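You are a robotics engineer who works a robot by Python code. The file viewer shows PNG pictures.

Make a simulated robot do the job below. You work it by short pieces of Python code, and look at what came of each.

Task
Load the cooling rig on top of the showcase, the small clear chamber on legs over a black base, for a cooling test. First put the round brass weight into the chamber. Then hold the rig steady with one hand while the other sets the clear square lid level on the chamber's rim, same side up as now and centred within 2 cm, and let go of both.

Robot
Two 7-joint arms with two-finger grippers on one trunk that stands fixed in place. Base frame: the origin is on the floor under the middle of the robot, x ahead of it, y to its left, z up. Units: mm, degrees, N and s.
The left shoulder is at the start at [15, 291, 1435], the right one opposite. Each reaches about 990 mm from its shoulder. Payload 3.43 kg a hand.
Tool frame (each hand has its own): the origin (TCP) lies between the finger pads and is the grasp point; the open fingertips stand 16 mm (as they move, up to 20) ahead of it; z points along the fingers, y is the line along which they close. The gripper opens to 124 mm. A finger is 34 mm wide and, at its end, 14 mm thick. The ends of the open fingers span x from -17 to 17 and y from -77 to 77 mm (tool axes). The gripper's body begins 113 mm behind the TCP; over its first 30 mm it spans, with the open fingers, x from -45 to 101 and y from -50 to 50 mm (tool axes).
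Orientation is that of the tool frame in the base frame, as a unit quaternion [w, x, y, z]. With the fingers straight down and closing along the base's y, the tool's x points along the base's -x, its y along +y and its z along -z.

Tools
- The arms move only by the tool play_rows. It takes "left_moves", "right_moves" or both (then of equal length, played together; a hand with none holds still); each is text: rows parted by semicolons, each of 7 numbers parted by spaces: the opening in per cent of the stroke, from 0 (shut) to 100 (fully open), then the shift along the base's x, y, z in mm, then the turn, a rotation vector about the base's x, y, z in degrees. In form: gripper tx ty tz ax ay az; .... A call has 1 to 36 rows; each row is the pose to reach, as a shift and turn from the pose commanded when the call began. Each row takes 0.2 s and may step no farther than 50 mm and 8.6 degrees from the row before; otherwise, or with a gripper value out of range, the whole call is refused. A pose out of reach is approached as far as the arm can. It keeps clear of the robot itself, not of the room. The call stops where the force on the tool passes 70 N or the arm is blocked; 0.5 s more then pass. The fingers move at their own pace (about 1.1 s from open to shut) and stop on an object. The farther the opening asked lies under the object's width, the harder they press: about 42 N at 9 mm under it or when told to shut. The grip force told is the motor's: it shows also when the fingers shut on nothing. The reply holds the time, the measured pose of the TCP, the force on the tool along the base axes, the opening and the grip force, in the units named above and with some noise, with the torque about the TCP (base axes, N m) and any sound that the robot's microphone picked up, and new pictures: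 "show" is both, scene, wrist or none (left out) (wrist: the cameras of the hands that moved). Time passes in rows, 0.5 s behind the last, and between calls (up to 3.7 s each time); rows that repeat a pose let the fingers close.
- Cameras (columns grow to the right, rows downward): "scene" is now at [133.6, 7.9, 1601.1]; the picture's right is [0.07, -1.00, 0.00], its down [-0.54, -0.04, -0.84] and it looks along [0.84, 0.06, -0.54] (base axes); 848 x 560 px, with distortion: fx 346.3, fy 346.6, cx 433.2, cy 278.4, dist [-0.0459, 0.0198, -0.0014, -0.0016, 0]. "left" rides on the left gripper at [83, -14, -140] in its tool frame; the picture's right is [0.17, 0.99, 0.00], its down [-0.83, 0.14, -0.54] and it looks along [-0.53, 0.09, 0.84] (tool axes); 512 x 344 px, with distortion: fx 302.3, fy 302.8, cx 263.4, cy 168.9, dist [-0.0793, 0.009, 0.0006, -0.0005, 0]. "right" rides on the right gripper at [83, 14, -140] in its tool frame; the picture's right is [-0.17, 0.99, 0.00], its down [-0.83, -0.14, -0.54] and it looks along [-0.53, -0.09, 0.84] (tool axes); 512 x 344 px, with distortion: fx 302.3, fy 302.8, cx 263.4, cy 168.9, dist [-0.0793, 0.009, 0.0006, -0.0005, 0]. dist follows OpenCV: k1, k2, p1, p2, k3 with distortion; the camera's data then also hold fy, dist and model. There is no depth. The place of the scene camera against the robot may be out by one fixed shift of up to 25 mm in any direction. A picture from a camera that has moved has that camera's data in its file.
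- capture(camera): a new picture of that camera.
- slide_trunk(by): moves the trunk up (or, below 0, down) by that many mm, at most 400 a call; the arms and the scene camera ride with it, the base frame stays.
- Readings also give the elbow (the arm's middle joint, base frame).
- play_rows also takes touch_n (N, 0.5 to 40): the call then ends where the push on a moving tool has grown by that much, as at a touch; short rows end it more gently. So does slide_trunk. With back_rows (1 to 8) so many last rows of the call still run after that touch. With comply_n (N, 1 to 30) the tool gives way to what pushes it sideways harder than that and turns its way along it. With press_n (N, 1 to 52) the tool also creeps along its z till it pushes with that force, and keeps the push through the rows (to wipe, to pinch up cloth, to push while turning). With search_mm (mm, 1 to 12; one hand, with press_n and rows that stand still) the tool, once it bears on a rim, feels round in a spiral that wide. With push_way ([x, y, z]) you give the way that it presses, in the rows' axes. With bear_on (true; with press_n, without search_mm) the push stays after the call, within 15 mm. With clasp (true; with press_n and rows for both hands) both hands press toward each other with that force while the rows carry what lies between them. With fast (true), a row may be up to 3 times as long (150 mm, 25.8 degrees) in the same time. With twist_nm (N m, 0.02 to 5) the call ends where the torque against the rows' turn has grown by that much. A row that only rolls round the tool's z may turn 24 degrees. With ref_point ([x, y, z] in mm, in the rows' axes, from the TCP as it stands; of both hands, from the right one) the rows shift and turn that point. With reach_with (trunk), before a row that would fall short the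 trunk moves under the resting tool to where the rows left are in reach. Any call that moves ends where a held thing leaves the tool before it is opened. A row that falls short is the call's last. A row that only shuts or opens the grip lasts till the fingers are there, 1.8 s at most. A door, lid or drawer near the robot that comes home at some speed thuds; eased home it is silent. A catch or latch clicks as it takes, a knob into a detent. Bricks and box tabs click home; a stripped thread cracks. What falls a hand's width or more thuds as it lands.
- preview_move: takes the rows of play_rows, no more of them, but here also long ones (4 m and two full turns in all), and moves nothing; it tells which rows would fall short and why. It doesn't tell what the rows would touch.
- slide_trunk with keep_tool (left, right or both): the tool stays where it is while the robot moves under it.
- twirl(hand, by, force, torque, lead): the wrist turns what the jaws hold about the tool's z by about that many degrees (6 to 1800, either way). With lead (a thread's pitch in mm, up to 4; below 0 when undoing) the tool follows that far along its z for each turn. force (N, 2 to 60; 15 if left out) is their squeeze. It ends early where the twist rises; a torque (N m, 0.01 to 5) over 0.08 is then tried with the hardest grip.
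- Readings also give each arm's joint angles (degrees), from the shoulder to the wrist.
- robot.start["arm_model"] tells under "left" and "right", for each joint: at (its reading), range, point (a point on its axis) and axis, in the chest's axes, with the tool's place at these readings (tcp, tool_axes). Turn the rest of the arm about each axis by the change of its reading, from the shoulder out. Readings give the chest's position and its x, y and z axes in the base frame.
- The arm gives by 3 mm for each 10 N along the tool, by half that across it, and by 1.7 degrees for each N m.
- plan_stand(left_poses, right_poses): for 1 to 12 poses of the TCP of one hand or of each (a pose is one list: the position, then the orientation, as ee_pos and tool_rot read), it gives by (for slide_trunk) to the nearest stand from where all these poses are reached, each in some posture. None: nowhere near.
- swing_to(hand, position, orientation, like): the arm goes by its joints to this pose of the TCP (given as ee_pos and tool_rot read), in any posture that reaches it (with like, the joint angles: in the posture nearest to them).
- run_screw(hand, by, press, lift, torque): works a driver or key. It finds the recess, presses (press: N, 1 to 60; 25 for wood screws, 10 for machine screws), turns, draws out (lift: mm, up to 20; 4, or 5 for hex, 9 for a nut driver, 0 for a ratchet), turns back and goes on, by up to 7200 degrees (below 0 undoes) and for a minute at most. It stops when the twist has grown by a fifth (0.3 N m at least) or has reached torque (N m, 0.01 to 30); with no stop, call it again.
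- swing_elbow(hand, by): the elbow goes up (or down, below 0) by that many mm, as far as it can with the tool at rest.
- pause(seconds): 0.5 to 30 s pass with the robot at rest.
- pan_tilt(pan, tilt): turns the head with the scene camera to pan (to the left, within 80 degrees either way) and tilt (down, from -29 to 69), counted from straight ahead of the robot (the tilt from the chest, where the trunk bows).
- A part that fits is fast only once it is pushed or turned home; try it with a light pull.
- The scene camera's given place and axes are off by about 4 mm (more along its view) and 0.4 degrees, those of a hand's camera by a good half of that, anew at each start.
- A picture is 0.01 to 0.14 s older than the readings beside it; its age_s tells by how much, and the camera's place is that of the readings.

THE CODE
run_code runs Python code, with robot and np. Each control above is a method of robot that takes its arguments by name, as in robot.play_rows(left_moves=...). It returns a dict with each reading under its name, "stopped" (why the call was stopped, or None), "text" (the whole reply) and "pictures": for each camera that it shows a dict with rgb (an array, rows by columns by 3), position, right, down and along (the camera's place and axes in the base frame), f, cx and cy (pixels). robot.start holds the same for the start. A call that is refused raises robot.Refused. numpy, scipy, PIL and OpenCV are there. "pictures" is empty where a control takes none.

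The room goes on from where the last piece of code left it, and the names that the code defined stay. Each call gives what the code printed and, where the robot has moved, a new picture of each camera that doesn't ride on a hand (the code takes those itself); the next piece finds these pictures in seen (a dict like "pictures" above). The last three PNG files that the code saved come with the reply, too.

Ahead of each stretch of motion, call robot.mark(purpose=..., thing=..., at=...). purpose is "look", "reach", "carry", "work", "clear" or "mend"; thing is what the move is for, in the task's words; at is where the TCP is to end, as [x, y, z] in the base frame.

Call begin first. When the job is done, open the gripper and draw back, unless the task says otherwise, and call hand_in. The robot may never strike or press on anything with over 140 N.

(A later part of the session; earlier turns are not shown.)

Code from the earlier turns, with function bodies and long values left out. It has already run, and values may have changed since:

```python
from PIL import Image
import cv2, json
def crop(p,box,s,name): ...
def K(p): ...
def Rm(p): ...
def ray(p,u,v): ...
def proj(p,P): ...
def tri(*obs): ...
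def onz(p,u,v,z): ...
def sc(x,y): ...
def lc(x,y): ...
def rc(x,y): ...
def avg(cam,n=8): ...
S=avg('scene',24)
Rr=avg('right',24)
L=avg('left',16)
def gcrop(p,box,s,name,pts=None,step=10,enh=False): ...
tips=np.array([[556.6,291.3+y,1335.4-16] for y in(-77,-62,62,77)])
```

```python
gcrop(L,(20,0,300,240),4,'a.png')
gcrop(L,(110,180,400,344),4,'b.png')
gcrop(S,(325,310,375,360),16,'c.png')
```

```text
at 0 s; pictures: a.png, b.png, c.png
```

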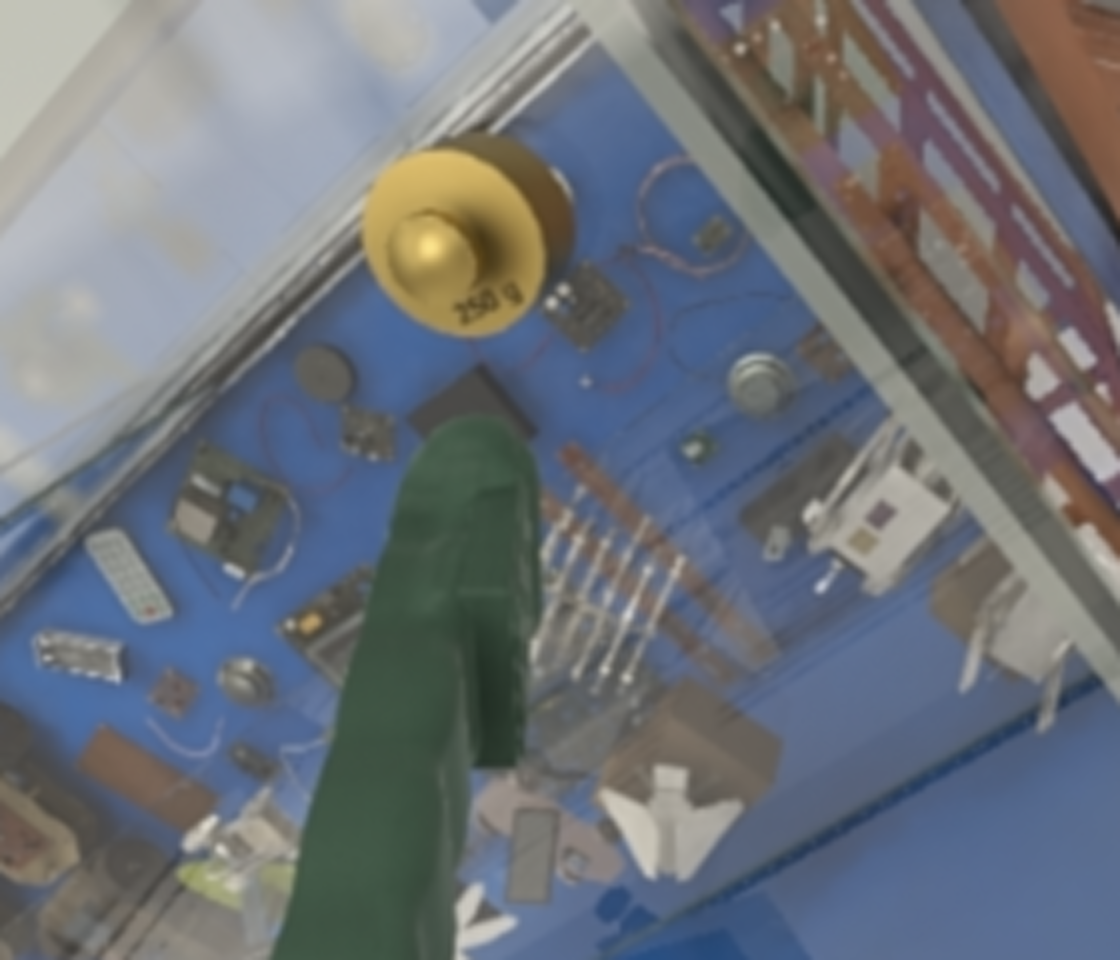

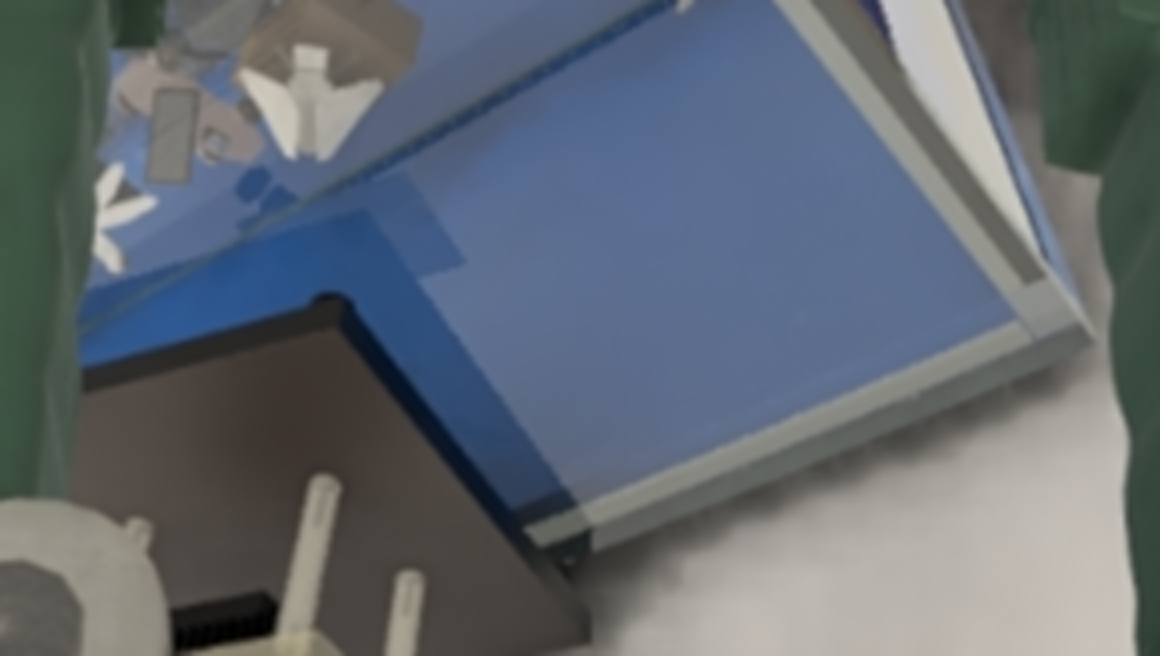

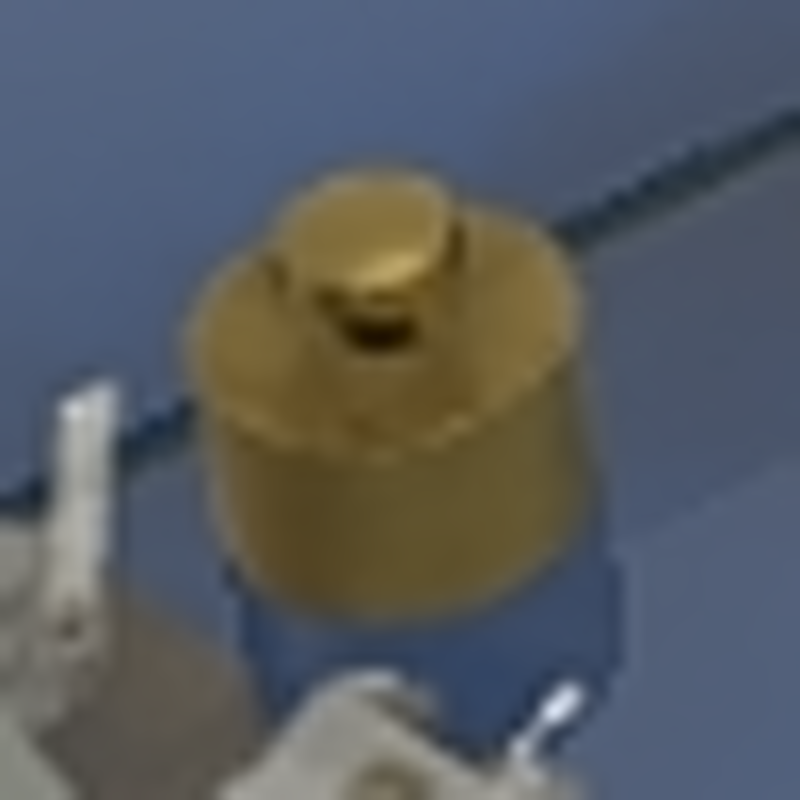

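```python
from scipy.optimize import least_squares
from scipy.spatial.transform import Rotation as Ro
def cv(c,x0,y0,s): return lambda x,y:(c,x0+x/s-.5,y0+y/s-.5)
S4=cv('S',290,260,4);S9=cv('S',370,255,9);S8=cv('S',310,150,8);S6=cv('S',170,130,6);S16=cv('S',325,310,16);S15=cv('S',500,228,15)
R4=cv('R',190,0,4);R8=cv('R',280,140,8);R11=cv('R',190,190,11)
La=cv('L',20,0,4);Lb=cv('L',110,180,4);L7=cv('L',80,140,7)
obs={'dot':[S4(604,655),R4(467,497),La(586,381)],
'disc':[S4(850,640),R4(285,547),La(324,374)],
'star':[S9(691,333),R8(341,667)],
'tab':[S9(506,481),R8(462,505),L7(512,518)],
'nose':[S9(210,590),R8(671,340),L7(755,372)],
'wr':[S9(338,562),R8(580,385),L7(630,400)],
'wl':[S9(93,558),R8(768,354),L7(882,425)],
'bFL':[S8(328,852),Lb(336,326)],
'bFR':[S8(892,722),R8(632,790)],
'bBL':[S8(142,580),Lb(590,640)],
'lFL':[S8(398,712),Lb(324,485)],
'lBL':[S8(336,633),Lb(409,579)],
'lFR':[S8(648,660),Lb(138,527),R8(862,842)],
'cfar':[S6(420,802),Lb(1095,341)],
'knob':[S16(368,235),La(431,255)],
'wtop':[S16(385,328),La(455,243)],
'cnear':[S4(250,578),R4(768,245)],
'tip':[S6(865,840),R4(1025,587)],
'lidN':[S15(715,672),R11(628,335)],
'lidR':[S15(1030,490),R11(440,530)],
'plug':[S8(937,470),R4(670,1155)],
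'p1':[S4(108,278),La(1044,727)],
'p2':[S4(161,298),La(966,690),R4(942,632)],
'chip':[S4(476,795),La(712,235),R4(541,375)],
}
cams={'S':S,'L':L,'R':Rr}
def adj(p,dt,dr,dtc=np.zeros(3)):
    q=dict(p);M=Rm(p);q['position']=np.array(p['position'])+dt+M.T@dtc
    M2=Ro.from_rotvec(np.radians(dr)).as_matrix()@M
    q['right'],q['down'],q['along']=M2;return q
names=list(obs)
P0=np.array([tri(*[(cams[c],u,v) for c,u,v in obs[n]])[0] for n in names])
def unpack(x):
    return {'S':adj(S,x[0:3],x[3:6]),'L':adj(L,np.zeros(3),x[9:12],x[6:9]),'R':adj(Rr,np.zeros(3),x[15:18],x[12:15])},x[18:].reshape(-1,3)
def res(x):
    cs,P=unpack(x);r=[x[0:3]/15,x[3:6]/.3,x[6:9]/1.7,x[9:12]/.17,x[12:15]/1.7,x[15:18]/.17]
    for n,p in zip(names,P):
        for c,u,v in obs[n]: r.append((proj(cs[c],p)[0]-[u,v])/.5)
    r.append((P[names.index('tip')]-[556.6,222,1320])/2)
    r.append((proj(cs['S'],[556.6,360.5,1320])[0]-S6(308,825)[1:])/1.5)
    return np.concatenate(r)
sol=least_squares(res,np.r_[np.zeros(18),P0.ravel()],loss='soft_l1')
print(sol.x[:18].round(2),sol.cost)
cs,P=unpack(sol.x);cal=sol.x[:18].copy()
cov=np.linalg.inv(sol.jac.T@sol.jac);sd=np.sqrt(np.diag(cov));print(sd[:6].round(2))
for i,(n,p) in enumerate(zip(names,P)): print(n,p.round(1),sd[18+3*i:21+3*i].round(1),[(proj(cs[c],p)[0]-[u,v]).round(1).tolist() for c,u,v in obs[n]])
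```

```text
[ 2.970e+00  8.890e+00 -1.415e+01 -1.900e-01 -2.400e-01 -1.000e-01
 -2.800e-01 -6.800e-01  1.590e+00 -7.000e-02 -1.000e-02  2.000e-02
 -7.700e-01 -1.270e+00  8.000e-02 -1.300e-01  5.000e-02  1.200e-01] 35.11597341432964
[2.55 2.32 2.36 0.18 0.15 0.15]
dot [817.4  37.5 589.8] [ 5.9  2.7 11. ] [[-0.1, 0.0], [-0.1, 0.2], [-0.0, -0.1]]
disc [ 841.7 -163.2  592.6] [ 6.1  3.9 10.9] [[0.1, 0.0], [0.1, -0.2], [-0.0, 0.1]]
star [1067.5   34.9  936.5] [11.4  2.6 10. ] [[0.1, 0.0], [0.1, 0.0]]
tab [988.1  96.  926.5] [6.6 2.2 6.8] [[0.0, 0.1], [0.1, 0.1], [-0.0, -0.1]]
nose [890.8 181.8 952.6] [5.6 2.1 6.4] [[-0.1, 0.3], [0.1, -0.0], [-0.2, 0.2]]
wr [908.5 143.3 952.3] [5.6 2.  6.3] [[-0.0, 0.2], [0.1, 0.0], [-0.1, 0.1]]
wl [904.2 222.3 953.3] [5.9 2.2 6.5] [[-0.2, 0.1], [-0.1, -0.1], [-0.1, 0.1]]
bFL [ 787.4  241.7 1216.8] [4.3 1.7 3.6] [[-0.0, 0.1], [-0.0, 0.0]]
bFR [ 865.3   94.  1223. ] [6.2 2.1 4.6] [[-0.2, -0.1], [-0.2, -0.0]]
bBL [ 957.1  349.5 1220.4] [8.2 2.8 4.7] [[-0.0, 0.1], [-0.0, 0.0]]
lFL [ 866.5  241.  1221.5] [5.4 1.8 3.8] [[0.1, -0.3], [0.1, -0.1]]
lBL [ 921.6  274.6 1221.5] [6.5 2.1 4.1] [[0.1, -0.5], [0.1, -0.2]]
lFR [ 907.8  173.2 1220.8] [4.8 1.8 3.4] [[0.0, -0.2], [-0.0, -0.3], [0.1, 0.3]]
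cfar [ 785.9  505.3 1189.3] [7.  5.5 5.9] [[-0.0, 0.0], [-0.0, 0.0]]
knob [ 548.4  180.4 1228.3] [2.2 1.5 2.8] [[-0.1, 0.1], [-0.0, 0.0]]
wtop [ 549.   180.6 1215.7] [2.2 1.5 2.9] [[-0.1, 0.1], [-0.0, 0.0]]
cnear [ 430.4  147.1 1187.9] [2.6 1.9 4.7] [[0.1, 0.0], [0.1, 0.0]]
tip [ 558.5  221.4 1322. ] [2.1 1.5 2.2] [[-0.1, 0.1], [-0.1, -0.0]]
lidN [ 774.5 -184.4 1200.8] [5.5 2.9 4.8] [[-0.0, -0.0], [-0.0, -0.0]]
lidR [ 826.7 -241.5 1203.1] [6.3 3.4 5.1] [[-0.2, -0.1], [-0.3, -0.1]]
plug [1098.6   98.7 1209.3] [10.2  2.8  6. ] [[0.4, 0.1], [0.4, 0.0]]
p1 [807.8 369.5 981.1] [5.3 3.  6.6] [[0.1, -0.1], [0.1, -0.1]]
p2 [790.7 327.9 984.6] [5.6 2.8 7.8] [[-0.0, -1.0], [0.3, 0.1], [-11.4, -2.2]]
chip [695.4 125.8 586.8] [ 4.6  2.4 10.6] [[0.2, 0.0], [0.0, -0.0], [0.2, 0.0]]
at 0 s; pictures: none, as the robot has not moved
```

```python
obs['p2']=obs['p2'][:2]
sol=least_squares(res,sol.x,loss='soft_l1');cs,P=unpack(sol.x);cal=sol.x[:18].copy();print(cal.round(2),sol.cost)
PP=dict(zip(names,P))
for n in ['bFL','bFR','bBL','lFL','lBL','lFR','cfar','cnear','knob','wtop','lidN','lidR','plug']:print(n,PP[n].round(1))
Sc=cs['S'];Lc=cs['L'];Rc=cs['R']
for z in (1192,1196,1200):
    c=[onz(Sc,*S15(*q)[1:],z) for q in [(125,405),(715,672),(1030,490),(470,255)]]
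    print(z,c,np.linalg.norm(c[0]-c[1]),np.linalg.norm(c[2]-c[1]),np.degrees(np.arctan2(*(c[0]-c[1])[1::-1])),np.degrees(np.arctan2(*(c[2]-c[1])[1::-1])))
    print('  R',[onz(Rc,*R11(*q)[1:],z) for q in [(985,490),(628,335),(440,530),(780,680)]])
# chamber
def box(x):
    cx,cy,yaw,d,w,zt,zb,zf=x
    a=np.array([np.cos(np.radians(yaw)),np.sin(np.radians(yaw)),0]);b=np.array([-a[1],a[0],0])
    f=lambda i,j,z,ins=0:np.array([cx,cy,z])+a*i*(d/2-ins)+b*j*(w/2-ins)
    return f
def rb(x):
    f=box(x);r=[]
    for (i,j,z),q in [((1,1,x[5]),(218,152)),((1,-1,x[5]),(574,101)),((-1,-1,x[5]),(674,165)),((-1,1,x[5]),(303,220)),((-1,1,x[6]),(338,545)),((1,1,x[6]),(257,452)),((-1,-1,x[6]),(692,480))]:
        r.append(proj(Sc,f(i,j,z))[0]-S8(*q)[1:])
    c=(PP['lBL']+PP['lFR'])/2
    r.append((x[:2]-c[:2])/4)
    r.append([x[7]-1320])
    return np.concatenate(r)
sb=least_squares(rb,[915,224,31,85,110,1380,1280,1320]);print(sb.x.round(1),sb.fun.round(1))
f=box(sb.x)
for z in range(1310,1350,5): print(z,[((proj(Sc,f(i,j,z,4))[0]+.5-[310,150])*8).round() for i,j in[(-1,1),(-1,-1),(1,-1)]])
print('wt',[onz(Lc,*La(*q)[1:],PP['wtop'][2]) for q in[(364,225),(546,255),(440,151),(470,336)]])
print('knob',[onz(Lc,*La(*q)[1:],PP['knob'][2]) for q in[(387,250),(477,262),(425,212),(438,301)]])
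```

```text
[  3.4    9.36 -14.36  -0.19  -0.26  -0.09  -0.39  -0.84   1.44  -0.08
   0.     0.04  -0.77  -1.18   0.07  -0.13   0.04   0.08] 8.790669774053022
bFL [ 786.9  241.5 1217.1]
bFR [ 865.9   94.2 1222.7]
bBL [ 956.8  349.3 1220.4]
lFL [ 866.   240.9 1221.7]
lBL [ 921.2  274.5 1221.6]
lFR [ 907.5  173.1 1221. ]
cfar [ 785.4  504.8 1189.5]
cnear [ 430.6  147.2 1188.2]
knob [ 548.1  180.3 1228.8]
wtop [ 548.7  180.5 1216.1]
lidN [ 774.4 -184.2 1201. ]
lidR [ 826.4 -241.2 1203.4]
plug [1099.6   98.8 1208.9]
1192 [array([ 864.2, -112. , 1192. ]), array([ 789.4, -188.9, 1192. ]), array([ 846.8, -249.2, 1192. ]), array([ 920.4, -175.7, 1192. ])] 107.2783761994933 83.25172670881966 45.793101200252956 -46.41142013055617
  R [array([ 846. , -109.9, 1192. ]), array([ 782.3, -186.2, 1192. ]), array([ 837.8, -244.4, 1192. ]), array([ 903.9, -170.6, 1192. ])]
1196 [array([ 856.9, -110.7, 1196. ]), array([ 782.8, -186.8, 1196. ]), array([ 839.6, -246.5, 1196. ]), array([ 912.5, -173.7, 1196. ])] 106.21685365326918 82.40345866527694 45.76288140617705 -46.42595239175071
  R [array([ 842.1, -109.5, 1196. ]), array([ 778.8, -185.3, 1196. ]), array([ 833.9, -243.1, 1196. ]), array([ 899.6, -169.8, 1196. ])]
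1200 [array([ 849.5, -109.4, 1200. ]), array([ 776.2, -184.7, 1200. ]), array([ 832.4, -243.8, 1200. ]), array([ 904.5, -171.8, 1200. ])] 105.08558416833391 81.55519603311609 45.77109448594989 -46.44078695652196
  R [array([ 838.1, -109.2, 1200. ]), array([ 775.3, -184.4, 1200. ]), array([ 830. , -241.8, 1200. ]), array([ 895.3, -169. , 1200. ])]
[ 914.5  223.2   32.2   80.1  107.8 1371.4 1279.7 1320. ] [-0.1 -0.4 -0.4  0.1  0.1  0.2 -0.6  0.2  0.3  0.   0.5  0.2  0.2 -0.4
  0.  -0.2  0. ]
1310 [array([337., 436.]), array([669., 377.]), array([579., 307.])]
1315 [array([334., 418.]), array([668., 360.]), array([578., 291.])]
1320 [array([332., 401.]), array([667., 343.]), array([577., 275.])]
1325 [array([330., 383.]), array([666., 326.]), array([575., 259.])]
1330 [array([328., 366.]), array([665., 309.]), array([574., 243.])]
1335 [array([325., 348.]), array([664., 292.]), array([573., 227.])]
1340 [array([323., 330.]), array([663., 275.]), array([572., 211.])]
1345 [array([321., 312.]), array([662., 258.]), array([570., 195.])]
wt [array([ 547.6,  161.3, 1216.1]), array([ 548.3,  199.7, 1216.1]), array([ 530.4,  178.1, 1216.1]), array([ 568.4,  182.9, 1216.1])]
knob [array([ 548.4,  171.4, 1228.8]), array([ 548.2,  189.6, 1228.8]), array([ 539.8,  179.6, 1228.8]), array([ 557.4,  181.3, 1228.8])]
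at 0 s; pictures: none, as the robot has not moved
```

```python
def q_of(M):
    x,y,z,w=Ro.from_matrix(M).as_quat();return [float(w),float(x),float(y),float(z)]
def M_of(q): return Ro.from_quat([q[1],q[2],q[3],q[0]]).as_matrix()
D=np.diag([-1.,1,-1])
def ori(yaw,tilt,roll=0):
    # tilt: from straight down toward heading yaw ; roll about tool z
    return Ro.from_euler('z',yaw,degrees=True).as_matrix()@Ro.from_euler('y',-tilt,degrees=True).as_matrix()@D@Ro.from_euler('z',roll,degrees=True).as_matrix()
print(ori(0,90).round(2))
def ps(hand,pos,M):
    r=robot.plan_stand(**{hand+'_poses':[list(map(float,pos))+q_of(M)]});return r
print(ps('left',[914,223,1375],ori(0,0)))
for hand in['left','right']:
  for t in (0,15,30,45,60,75,90):
    print(hand,'chamber',t,[ps(hand,[914,223,1385],ori(32,t,r)).get('by') for r in(0,180)],[ps(hand,[914,223,1385],ori(0,t,r)).get('by') for r in(0,180)],'lid',[ps(hand,[846,-178,1210],ori(y,t,0)).get('by') for y in(46,0,-44)])
```

```text
[[-0.  0.  1.]
 [ 0.  1.  0.]
 [-1.  0. -0.]]
{'stopped': None, 'text': 'by: None', 'by': None, 'pictures': {}}
left chamber 0 [None, None] [None, None] lid [None, None, None]
left chamber 15 [None, None] [None, None] lid [None, None, None]
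left chamber 30 [None, None] [None, None] lid [None, None, None]
left chamber 45 [None, None] [None, None] lid [None, None, None]
left chamber 60 [None, None] [-100.0, -100.0] lid [None, None, -200.0]
left chamber 75 [-100.0, -100.0] [-100.0, -100.0] lid [None, None, -200.0]
left chamber 90 [-100.0, -100.0] [-100.0, -100.0] lid [None, None, -300.0]
right chamber 0 [None, None] [None, None] lid [None, None, None]
right chamber 15 [None, None] [None, None] lid [None, None, None]
right chamber 30 [None, None] [None, None] lid [-100.0, -100.0, None]
right chamber 45 [None, None] [None, None] lid [-100.0, -100.0, -100.0]
right chamber 60 [None, None] [None, None] lid [-200.0, -100.0, -200.0]
right chamber 75 [None, None] [None, None] lid [-200.0, -100.0, -200.0]
right chamber 90 [None, None] [None, None] lid [-200.0, -100.0, -300.0]
at 0 s; pictures: scene
```

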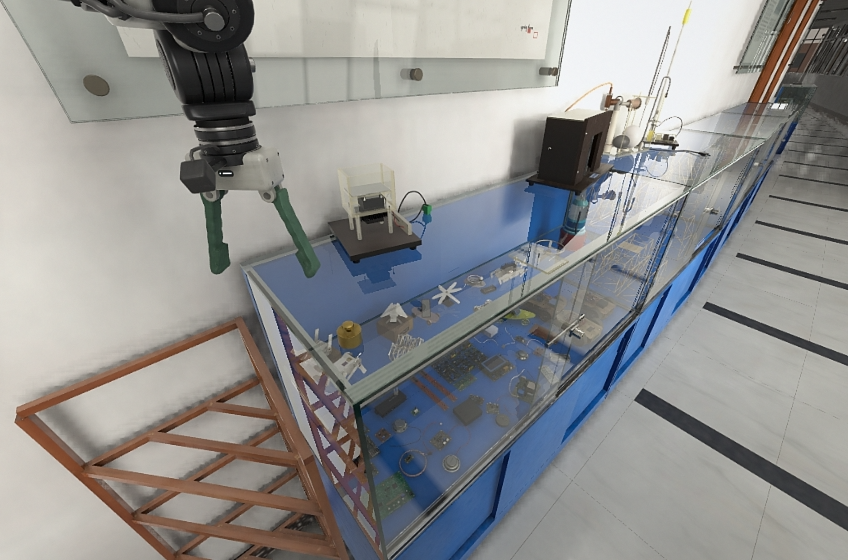

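```python
gcrop(S,(195,225,245,285),16,'a.png',enh=True)
a=np.asarray(S['rgb'],np.float32)[170:290,190:330];a=((a-25)*2.6).clip(0,255)
Image.fromarray(cv2.resize(a,None,fx=9,fy=9,interpolation=cv2.INTER_CUBIC).clip(0,255).astype(np.uint8)).save('a.png')
a=np.asarray(L['rgb'],np.float32)[90:260,90:450];a=((a-20)*2.6).clip(0,255)
Image.fromarray(cv2.resize(a,None,fx=4,fy=4,interpolation=cv2.INTER_CUBIC).clip(0,255).astype(np.uint8)).save('b.png')
def onx(p,u,v,x):
    o,d=ray(p,u,v); return (o+d*(x-o[0])/d[0])
T0=np.array([556.6,291.3,1335.4])
for q,x in [((345,685),573.6),((360,800),573.6),((280,725),539.6),((755,738),539.6),((770,715),539.6),((810,868),539.6),((243,392),532),((583,397),532)]:
    print(q,(D@(onx(Sc,*S6(*q)[1:],x)-T0)).round(1))
print(robot.preview_move(left_moves='100 358 -68 40 0 -50 0')['text'])
print(robot.preview_move(right_moves='100 500 -110 -430 0 -15 0')['text'])
```

```text
(345, 685) [-17.   63.3 -17.3]
(360, 800) [-17.   70.4  16.1]
(280, 725) [ 17.   56.8 -24.4]
(755, 738) [ 17.  -58.4 -25.1]
(770, 715) [ 17.  -63.2 -31.2]
(810, 868) [ 17.  -64.2   9.6]
(243, 392) [  24.6   30.8 -107.7]
(583, 397) [  24.6  -43.1 -108. ]
every row is in reach
right hand would fall short: row 1 (row 1: joint 5, 6 at its end (1 is at the shoulder); short by 597.0 mm and 14.0 degrees; the last pose is in reach with the trunk moved by -100.0 mm; with reach_with the robot looks for a place from which the rows are in reach)
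at 0 s; pictures: scene, a.png, b.png
```

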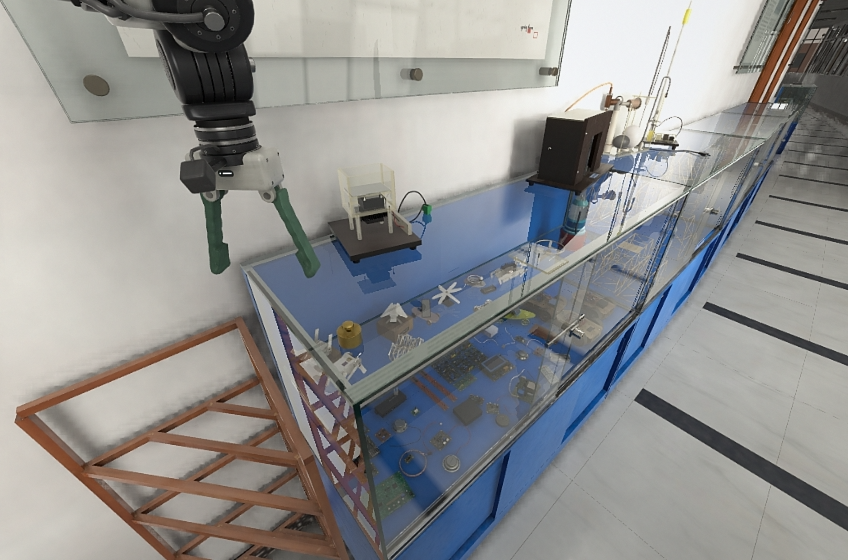

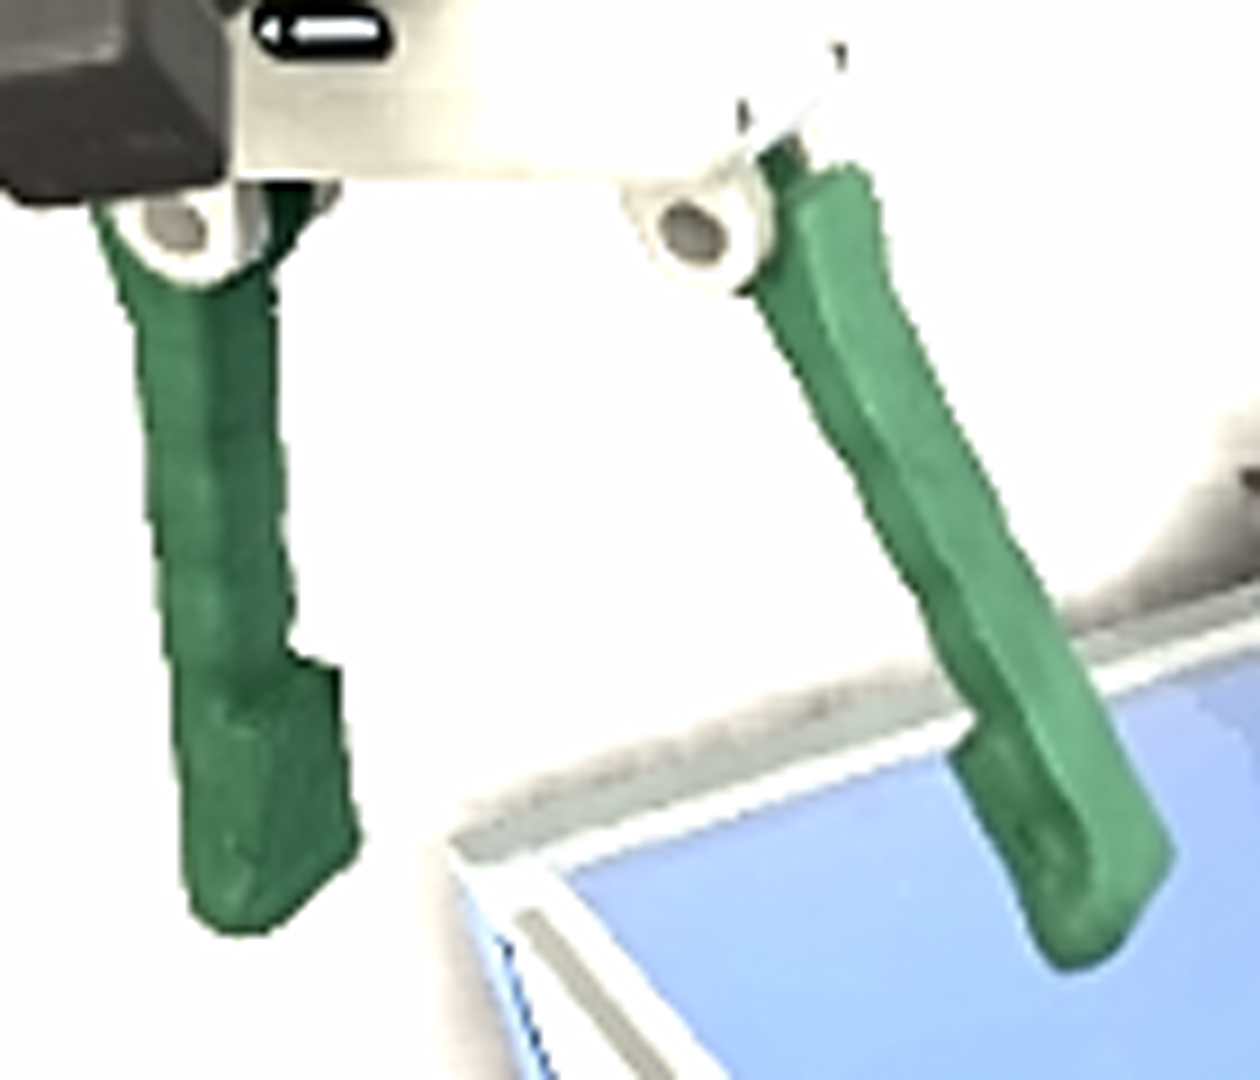

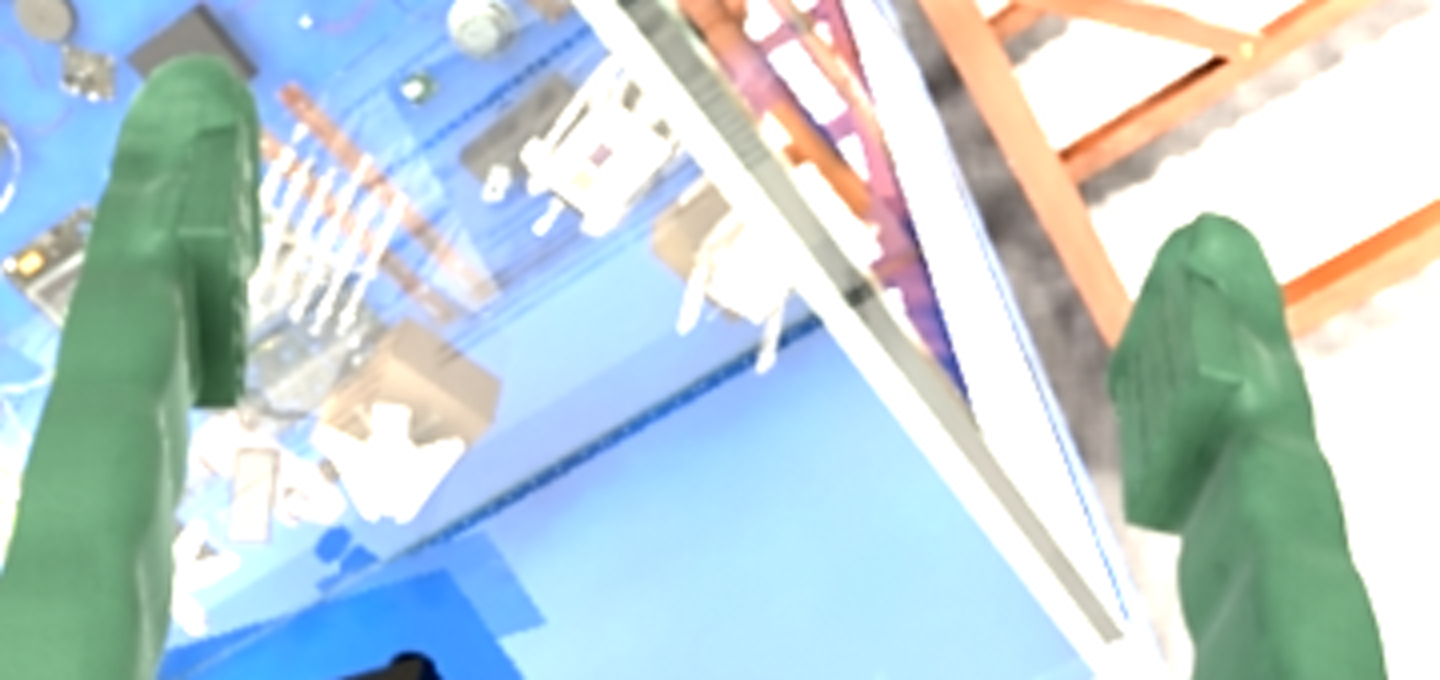

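```python
cur={h:(np.array(robot.start[h+'_ee_pos'],float),M_of(robot.start[h+'_tool_rot'])) for h in('left','right')}
def rowtxt(hand,poses):
    p0,M0=cur[hand];out=[]
    for g,p,M in poses:
        rv=Ro.from_matrix(M@M0.T).as_rotvec(degrees=True)
        out.append(' '.join('%.2f'%v for v in[g,*(np.array(p)-p0),*rv]))
    return '; '.join(out)
def pv(hand,poses):
    return robot.preview_move(**{hand+'_moves':rowtxt(hand,[(100,p,M) for p,M in poses])})['text']
import time
t=time.time()
for tl in(0,10,20,30,40,45):
    for y in(-5,32):
        print('L ch',tl,y,pv('left',[([914,223,1385],ori(y,tl))]))
for tl in(45,60,75,85):
    print('R ch',tl,pv('right',[([895,211,1385],ori(32,tl))]))
for tl in(30,40,50,60):
    print('L lid',tl,pv('left',[([835,-167,1215],ori(-44,tl))]))
print(time.time()-t)
```

```text
L ch 0 -5 left hand would fall short: row 1 (row 1: joint 3, 5 at its end (1 is at the shoulder); short by 274.0 mm and 4.0 degrees; no clear posture reaches the last pose from here; with reach_with the robot looks for a place from which the rows are in reach)
L ch 0 32 left hand would fall short: row 1 (row 1: joint 3, 5 at its end (1 is at the shoulder); short by 274.0 mm and 24.0 degrees; no clear posture reaches the last pose from here; with reach_with the robot looks for a place from which the rows are in reach)
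L ch 10 -5 left hand would fall short: row 1 (row 1: joint 3 at its end (1 is at the shoulder); short by 251.0 mm and 7.0 degrees; no clear posture reaches the last pose from here; with reach_with the robot looks for a place from which the rows are in reach)
L ch 10 32 left hand would fall short: row 1 (row 1: joint 3, 5 at its end (1 is at the shoulder); short by 254.0 mm and 23.0 degrees; no clear posture reaches the last pose from here; with reach_with the robot looks for a place from which the rows are in reach)
L ch 20 -5 left hand would fall short: row 1 (row 1: joint 3 at its end (1 is at the shoulder); short by 217.0 mm and 12.0 degrees; no clear posture reaches the last pose from here; with reach_with the robot looks for a place from which the rows are in reach)
L ch 20 32 left hand would fall short: row 1 (row 1: joint 3, 5 at its end (1 is at the shoulder); short by 228.0 mm and 24.0 degrees; no clear posture reaches the last pose from here; with reach_with the robot looks for a place from which the rows are in reach)
L ch 30 -5 left hand would fall short: row 1 (row 1: joint 3 at its end (1 is at the shoulder); short by 158.0 mm and 13.0 degrees; no clear posture reaches the last pose from here; with reach_with the robot looks for a place from which the rows are in reach)
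L ch 30 32 left hand would fall short: row 1 (row 1: joint 3 at its end (1 is at the shoulder); short by 193.0 mm and 23.0 degrees; no clear posture reaches the last pose from here; with reach_with the robot looks for a place from which the rows are in reach)
L ch 40 -5 left hand would fall short: row 1 (row 1: joint 3 at its end (1 is at the shoulder); short by 69.0 mm and 7.0 degrees; the last pose is in reach with the trunk moved by -50.0 mm; with reach_with the robot looks for a place from which the rows are in reach)
L ch 40 32 left hand would fall short: row 1 (row 1: joint 3 at its end (1 is at the shoulder); short by 144.0 mm and 20.0 degrees; no clear posture reaches the last pose from here; with reach_with the robot looks for a place from which the rows are in reach)
L ch 45 -5 left hand would fall short: row 1 (row 1: joint 3 at its end (1 is at the shoulder); short by 22.0 mm and 3.0 degrees; another posture of the arm reaches the last pose; with reach_with the robot looks for a place from which the rows are in reach)
L ch 45 32 left hand would fall short: row 1 (row 1: joint 3 at its end (1 is at the shoulder); short by 116.0 mm and 17.0 degrees; no clear posture reaches the last pose from here; it does with the tool turned by [-1.0, -26.0, -15.0] degrees about the base axes; with reach_with the robot looks for a place from which the rows are in reach)
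R ch 45 right hand would fall short: row 1 (row 1: joint 5, 6 at its end (1 is at the shoulder); short by 574.0 mm and 47.0 degrees; no clear posture reaches the last pose from here; with reach_with the robot looks for a place from which the rows are in reach)
R ch 60 right hand would fall short: row 1 (row 1: joint 5, 6 at its end (1 is at the shoulder); short by 603.0 mm and 61.0 degrees; no clear posture reaches the last pose from here; with reach_with the robot looks for a place from which the rows are in reach)
R ch 75 right hand would fall short: row 1 (row 1: joint 5, 6 at its end (1 is at the shoulder); short by 614.0 mm and 74.0 degrees; no clear posture reaches the last pose from here; with reach_with the robot looks for a place from which the rows are in reach)
R ch 85 right hand would fall short: row 1 (row 1: joint 5, 6 at its end (1 is at the shoulder); short by 620.0 mm and 84.0 degrees; no clear posture reaches the last pose from here; with reach_with the robot looks for a place from which the rows are in reach)
L lid 30 left hand would fall short: row 1 (row 1: the arm would meet the robot's body; short by 200.0 mm and 19.0 degrees; no clear posture reaches the last pose from here; with reach_with the robot looks for a place from which the rows are in reach)
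L lid 40 left hand would fall short: row 1 (row 1: the arm would meet the robot's body; short by 149.0 mm and 16.0 degrees; no clear posture reaches the last pose from here; with reach_with the robot looks for a place from which the rows are in reach)
L lid 50 left hand would fall short: row 1 (row 1: the arm would meet the robot's body; short by 46.0 mm and 6.0 degrees; no clear posture reaches the last pose from here; with reach_with the robot looks for a place from which the rows are in reach)
L lid 60 left hand would fall short: row 1 (row 1: the arm would meet the robot's body; short by 6.0 mm and 1.0 degrees; the last pose is in reach with the trunk moved by -100.0 mm; with reach_with the robot looks for a place from which the rows are in reach)
5.038293838500977
at 0 s; pictures: scene
```

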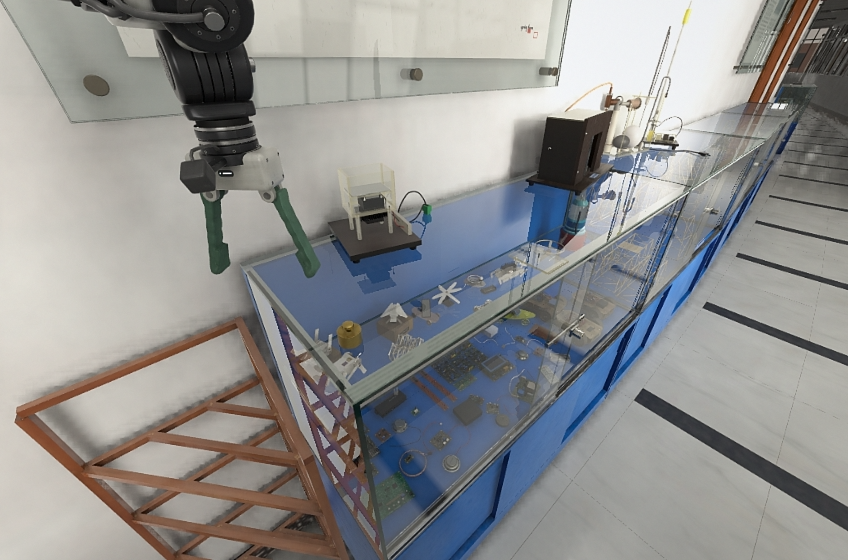

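```python
import re
def short(t):
    if t.startswith('every'):return 'OK'
    m=re.search(r'trunk moved by (\S+)',t)
    if m:return 'T'+m.group(1)
    if 'another posture' in t:return 'post'
    m=re.search(r'turned by (\[.*?\])',t)
    return 'no'+(m.group(1) if m else '')
for z in(1375,1430):
    print('L ch',z,[(tl,short(pv('left',[([910,223,z],ori(-5,tl))]))) for tl in(32,35,38,41,44,48)])
print('L ch32',[(tl,short(pv('left',[([900,214,1395],ori(32,tl))]))) for tl in(45,50,55,60,65,70)])
print('L lid',[(tl,short(pv('left',[([840,-172,1215],ori(-44,tl))]))) for tl in(45,50,53,56,60,65,70)])
a=np.array([np.cos(np.radians(32.2)),np.sin(np.radians(32.2)),0]);b=np.array([-a[1],a[0],0]);C=np.array([914.5,223.2,1371.4])
for back in(25,35,45,55,70):
    print('R ch',back,[(tl,short(pv('right',[(C-a*back+[0,0,22],ori(32,tl))]))) for tl in(55,62,70,78,88)])
print('R lid',[(tl,short(pv('right',[([820,-152,1215],ori(-44,tl))]))) for tl in(0,15,30,45,60,70)])
AM=robot.start['arm_model']
def fk(hand,q):
    m=AM[hand];R=np.eye(3);t=np.zeros(3);pts=[]
    for i in range(7):
        p=np.array(m['point'][i]);ax=np.array(m['axis'][i]);ax=ax/np.linalg.norm(ax)
        pts.append(R@p+t)
        Ri=cv2.Rodrigues(ax*np.radians(q[i]-m['at'][i]))[0]
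        t=t+R@(p-Ri@p);R=R@Ri
    return R@np.array(m['tcp'])+t,R@np.array(m['tool_axes']).T,np.array(pts)
ch=np.array(robot.start['chest position']);CA=np.array(robot.start['chest axes']).T
for h in cur:
    p,M,pts=fk(h,AM[h]['at']);print(ch+CA@p,(CA@M).round(2),(ch+pts@CA.T).round())
```

```text
L ch 1375 [(32, 'no[-3.0, -30.0, 0.0]'), (35, 'no[-3.0, -30.0, 0.0]'), (38, 'T-50.0'), (41, 'T-50.0'), (44, 'post'), (48, 'OK')]
L ch 1430 [(32, 'no[-3.0, -30.0, 0.0]'), (35, 'no[-3.0, -30.0, 0.0]'), (38, 'no[-3.0, -30.0, 0.0]'), (41, 'T-50.0'), (44, 'T-50.0'), (48, 'post')]
L ch32 [(45, 'no[-1.0, -26.0, -15.0]'), (50, 'T-50.0'), (55, 'T-50.0'), (60, 'post'), (65, 'post'), (70, 'post')]
L lid [(45, 'no'), (50, 'no'), (53, 'no'), (56, 'T-50.0'), (60, 'T-150.0'), (65, 'T-100.0'), (70, 'OK')]
R ch 25 [(55, 'no'), (62, 'no'), (70, 'no'), (78, 'no'), (88, 'T-100.0')]
R ch 35 [(55, 'no'), (62, 'no'), (70, 'no'), (78, 'no'), (88, 'T-50.0')]
R ch 45 [(55, 'no'), (62, 'no'), (70, 'no'), (78, 'T-50.0'), (88, 'T-50.0')]
R ch 55 [(55, 'no'), (62, 'no'), (70, 'no'), (78, 'T-50.0'), (88, 'post')]
R ch 70 [(55, 'no'), (62, 'no'), (70, 'T-50.0'), (78, 'post'), (88, 'post')]
R lid [(0, 'no'), (15, 'no[21.0, -20.0, 8.0]'), (30, 'T-50.0'), (45, 'post'), (60, 'post'), (70, 'post')]
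[ 556.85765  290.62765 1336.89095] [[-1. -0.  0.]
 [-0.  1. -0.]
 [ 0. -0. -1.]] [[  15.  216. 1436.]
 [  15.  291. 1436.]
 [  95.  339. 1502.]
 [ 304.  429. 1651.]
 [ 522.  258. 1646.]
 [ 557.  291. 1582.]
 [ 557.  291. 1527.]]
[ 347.5742  -70.3484 1643.4908] [[-1. -0. -0.]
 [-0.  1.  0.]
 [ 0.  0. -1.]] [[  15. -217. 1436.]
 [  15. -291. 1436.]
 [  60. -307. 1540.]
 [ 185. -319. 1781.]
 [ 379. -136. 1854.]
 [ 348.  -71. 1889.]
 [ 348.  -71. 1833.]]
at 0 s; pictures: scene
```

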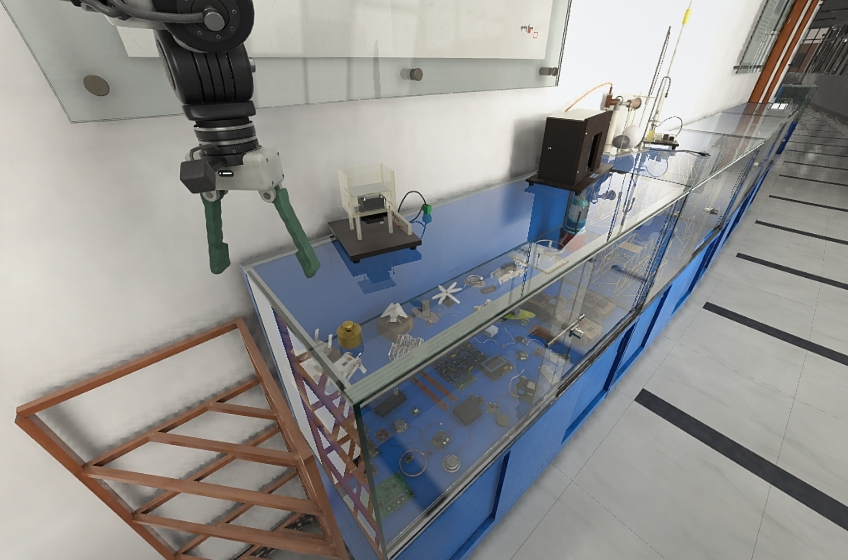

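```python
def ik(hand,p,M,q0,ch,CA,w=0.02):
    lo,hi=np.array(AM[hand]['range']).T
    pl=CA.T@(np.array(p)-ch);Ml=CA.T@M;q0=np.clip(q0,lo+.6,hi-.6)
    def r(q):
        t,R,_=fk(hand,q);return np.r_[t-pl,5*np.degrees(cv2.Rodrigues(R@Ml.T)[0].ravel()),w*(q-q0)]
    s=least_squares(r,q0,bounds=(lo+.5,hi-.5),max_nfev=60)
    return s.x,np.linalg.norm(s.fun[:6])
rng=np.random.default_rng(0)
def sols(hand,p,M,ch,CA,n=40):
    lo,hi=np.array(AM[hand]['range']).T;out=[]
    for i in range(n):
        q,e=ik(hand,p,M,rng.uniform(lo,hi),ch,CA,0.005)
        if e<1 and all(np.abs(q-o).max()>22 for o in out): out.append(q)
    out.sort(key=lambda q:q[2])
    for q in out: print('  ',q.round(),'elbow',(ch+CA@fk(hand,q)[2][3]).round())
    return out
np.set_printoptions(suppress=True,linewidth=200)
ch2=ch+[22,0,-55]
for n,p,M in [('wpick',[545,180,1240],ori(-5,45,180)),('wplace',[910,223,1375],ori(-5,45,180)),('lid',[840,-172,1215],ori(-44,65,180)),('lidset',[905,217,1395],ori(32,65,180))]:
    print(n);sols('left',p,M,ch2,CA)
print('hold');sols('right',[900,125,1245],ori(32,75,180),ch2,CA)
print('plate',onz(Sc,*S8(800,680)[1:],1221),onz(Sc,*S8(783,678)[1:],1221),onz(Sc,*S8(817,673)[1:],1221),onz(Rc,*R8(722,845)[1:],1221))
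```

```text
wpick
   [125.  32. -98. 132. -83. -25.   6.] elbow [ 347.  468. 1526.]
wplace
   [ 121.   -3. -142.   15.  -43.   38.  -47.] elbow [ 402.  249. 1499.]
   [ 110.    2.  -23.   12.  -44.  -56. -133.] elbow [ 410.  292. 1477.]
   [ 96.  -6.   2.  36.   8. -77. 171.] elbow [ 421.  253. 1386.]
   [111. -10.  27.  10.  44. -54. 131.] elbow [ 405.  237. 1484.]
   [122.  -5. 146.  16.  43.  37.  45.] elbow [ 403.  276. 1501.]
lid
   [ 109.  -12. -132.   41.   -3.    5.  -50.] elbow [ 407.  189. 1418.]
   [ 96.  -8. -86.  37. -24.  -3. -95.] elbow [ 413.  206. 1358.]
   [  85.  -12.  -46.   34.  -32.  -19. -133.] elbow [ 402.  189. 1307.]
lidset
   [114. -10. -81.  11. -51. -50. -64.] elbow [ 398.  194. 1477.]
   [101.   0. -55.  38. -22. -77. -99.] elbow [ 421.  268. 1408.]
   [  96.   -2.  -50.   39.   14.  -78. -134.] elbow [ 421.  250. 1375.]
   [114. -16.  93.   3.  49.  40. 115.] elbow [ 402.  212. 1476.]
hold
   [ 103.  -11. -123.   33.   -4.   -5.  -57.] elbow [ 411. -194. 1386.]
   [ 96.  -8. -97.  33. -10.  -8. -84.] elbow [ 413. -205. 1356.]
   [  89.   -9.  -69.   32.  -14.  -13. -112.] elbow [ 408. -203. 1323.]
plate [ 895.6  124.7 1221. ] [ 896.6  130.  1221. ] [ 900.8  120.1 1221. ] [ 899.5  125.6 1221. ]
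at 0 s; pictures: none, as the robot has not moved
```

```python
def ease(n): 
    t=np.linspace(0,1,n+1)[1:];return 0.6*t+0.4*(3*t*t-2*t**3)
def ypath(p0,o0,p1,o1,n,g0,g1,mid=None):
    out=[]
    for s in ease(n):
        p0=np.array(p0,float);p1=np.array(p1,float)
        p=(1-s)*p0+s*p1 if mid is None else (1-s)**2*p0+2*s*(1-s)*np.array(mid)+s*s*p1
        out.append((g0+(g1-g0)*s,p,ori(*((1-s)*np.array(o0)+s*np.array(o1)))))
    return out
W=np.array([548.4,180.4,1228.8])
for hd in(-45,-30,-15):
    M=ori(hd,50,180)
    print(hd,ik('left',W+[0,0,12],M,[125,32,-98,120,-60,0,-10],ch2,CA))
    pre=W-M[:,2]*55+[0,0,75]
    for rl in(180,-180):
        path=ypath(cur['left'][0],(0,0,0),pre,(hd,50,rl),30,100,40)
        q=np.array(AM['left']['at'])
        es=[]
        for g,p,Mm in path[2::3]:
            q,e=ik('left',p,Mm,q,ch,CA);es.append(round(e))
        print('  ',rl,pre.round(),q.round(),es,robot.preview_move(left_moves=rowtxt('left',path))['text'][:250])
```

```text
-45 (array([ 119.44409114,   59.04676832, -100.67637699,  127.86236612,  -43.34377608,   -9.10442468,  -65.80590214]), np.float64(0.010980983142475207))
   180 [ 519.  210. 1339.] [ 144.   60. -124.  128.  -35.   -0.  -63.] [0, 0, 0, 0, 0, 0, 0, 0, 0, 0] left hand would fall short: row 23, 24, 25, 26, 27, 28, 29, 30 (row 23: joint 5, 7 at its end (1 is at the shoulder); short by 3.0 mm and 149.0 degrees; another posture of the arm reaches the last pose; with reach_with the robot looks for a place fro
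   -180 [ 519.  210. 1339.] [ 112.   24. -146.   28.  -83.  114.  171.] [0, 0, 48, 107, 161, 201, 233, 260, 280, 294] left hand would fall short: row 8, 9, 10, 11, 12, 13, 14, 15, 16, 17, 18, 19, 20, 21, 22, 23, 24, 25, 26, 27, 28, 29, 30 (row 8: joint 5, 7 at its end (1 is at the shoulder); short by 6.0 mm and 6.0 degrees; another posture of the arm reaches the las
-30 (array([ 122.11110986,   52.6402619 , -100.87520952,  133.31540229,  -53.33113836,  -23.6630556 ,  -42.85144332]), np.float64(0.00892079892362913))
   180 [ 512.  201. 1339.] [ 141.   54. -115.  135.  -48.  -16.  -40.] [0, 0, 0, 0, 0, 0, 0, 0, 0, 0] left hand would fall short: row 25, 26, 27, 28, 29, 30 (row 25: joint 5, 7 at its end (1 is at the shoulder); short by 3.0 mm and 152.0 degrees; another posture of the arm reaches the last pose; with reach_with the robot looks for a place from which 
   -180 [ 512.  201. 1339.] [  96.   19. -133.    3.  -83.  114.  171.] [0, 0, 63, 127, 183, 232, 276, 311, 339, 358] left hand would fall short: row 7, 8, 9, 10, 11, 12, 13, 14, 15, 16, 17, 18, 19, 20, 21, 22, 23, 24, 25, 26, 27, 28, 29, 30 (row 7: joint 5, 7 at its end (1 is at the shoulder); short by 3.0 mm and 4.0 degrees; another posture of the arm reaches the 
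-15 (array([ 127.65186514,   40.16669529, -104.71832661,  135.63377389,  -68.04793894,  -31.57758214,  -11.61797925]), np.float64(0.005459457038472491))
   180 [ 508.  191. 1339.] [ 146.   39. -117.  139.  -59.  -24.   -9.] [0, 0, 0, 0, 0, 0, 0, 0, 0, 0] left hand would fall short: row 27, 28, 29, 30 (row 27: joint 5, 7 at its end (1 is at the shoulder); short by 2.0 mm and 158.0 degrees; another posture of the arm reaches the last pose; with reach_with the robot looks for a place from which the rows
   -180 [ 508.  191. 1339.] [ 115.  -15.  -14.    3.   83. -112.   96.] [0, 8, 76, 144, 204, 265, 317, 363, 397, 275] left hand would fall short: row 7, 8, 9, 10, 11, 12, 13, 14, 15, 16, 17, 18, 19, 20, 21, 22, 23, 24, 25, 26, 27, 28, 29, 30 (row 7: joint 5, 7 at its end (1 is at the shoulder); short by 6.0 mm and 7.0 degrees; another posture of the arm reaches the
at 0 s; pictures: scene
```

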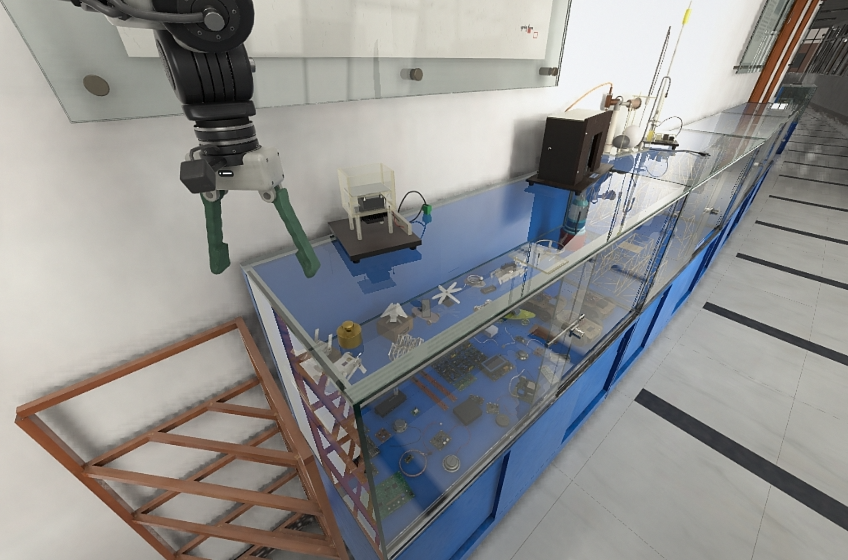

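```python
def rowtxt(hand,poses):
    p0,M0=cur[hand];out=[];prev=np.zeros(3)
    for g,p,M in poses:
        rv=Ro.from_matrix(M@M0.T).as_rotvec(degrees=True);n=np.linalg.norm(rv)
        if n>1:
            alt=rv*(n-360)/n
            if np.linalg.norm(alt-prev)<np.linalg.norm(rv-prev):rv=alt
        prev=rv
        out.append(' '.join('%.2f'%v for v in[g,*(np.array(p)-p0),*rv]))
    return '; '.join(out)
def steps(txt):
    A=np.array([[float(v) for v in r.split()] for r in txt.split(';')]);A=np.vstack([np.zeros(7),A]);d=np.diff(A,axis=0)
    return np.linalg.norm(d[:,1:4],axis=1).max().round(1),np.linalg.norm(d[:,4:],axis=1).max().round(1)
def chk(hand,path):
    t=rowtxt(hand,path);print(len(path),steps(t),robot.preview_move(**{hand+'_moves':t})['text'])
def play(hand,path,**kw):
    global last
    r=robot.play_rows(**{hand+'_moves':rowtxt(hand,path)},**kw);last=r
    print(r['text'])
    if r['stopped'] is None and np.linalg.norm(np.array(r[hand+'_ee_pos'])-path[-1][1])<6: cur[hand]=(np.array(path[-1][1],float),path[-1][2])
    else: cur[hand]=(np.array(r[hand+'_ee_pos'],float),M_of(r[hand+'_tool_rot']))
    return r
M=ori(-20,50,180);pre=W-M[:,2]*55+[0,0,75]
path=ypath(cur['left'][0],(0,0,0),pre,(-20,50,180),30,100,40)
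chk('left',path);print(pre)
```

```text
30 (np.float64(4.3), np.float64(8.2)) every row is in reach
[ 508.80845293  194.81014466 1339.15331853]
at 0 s; pictures: scene
```

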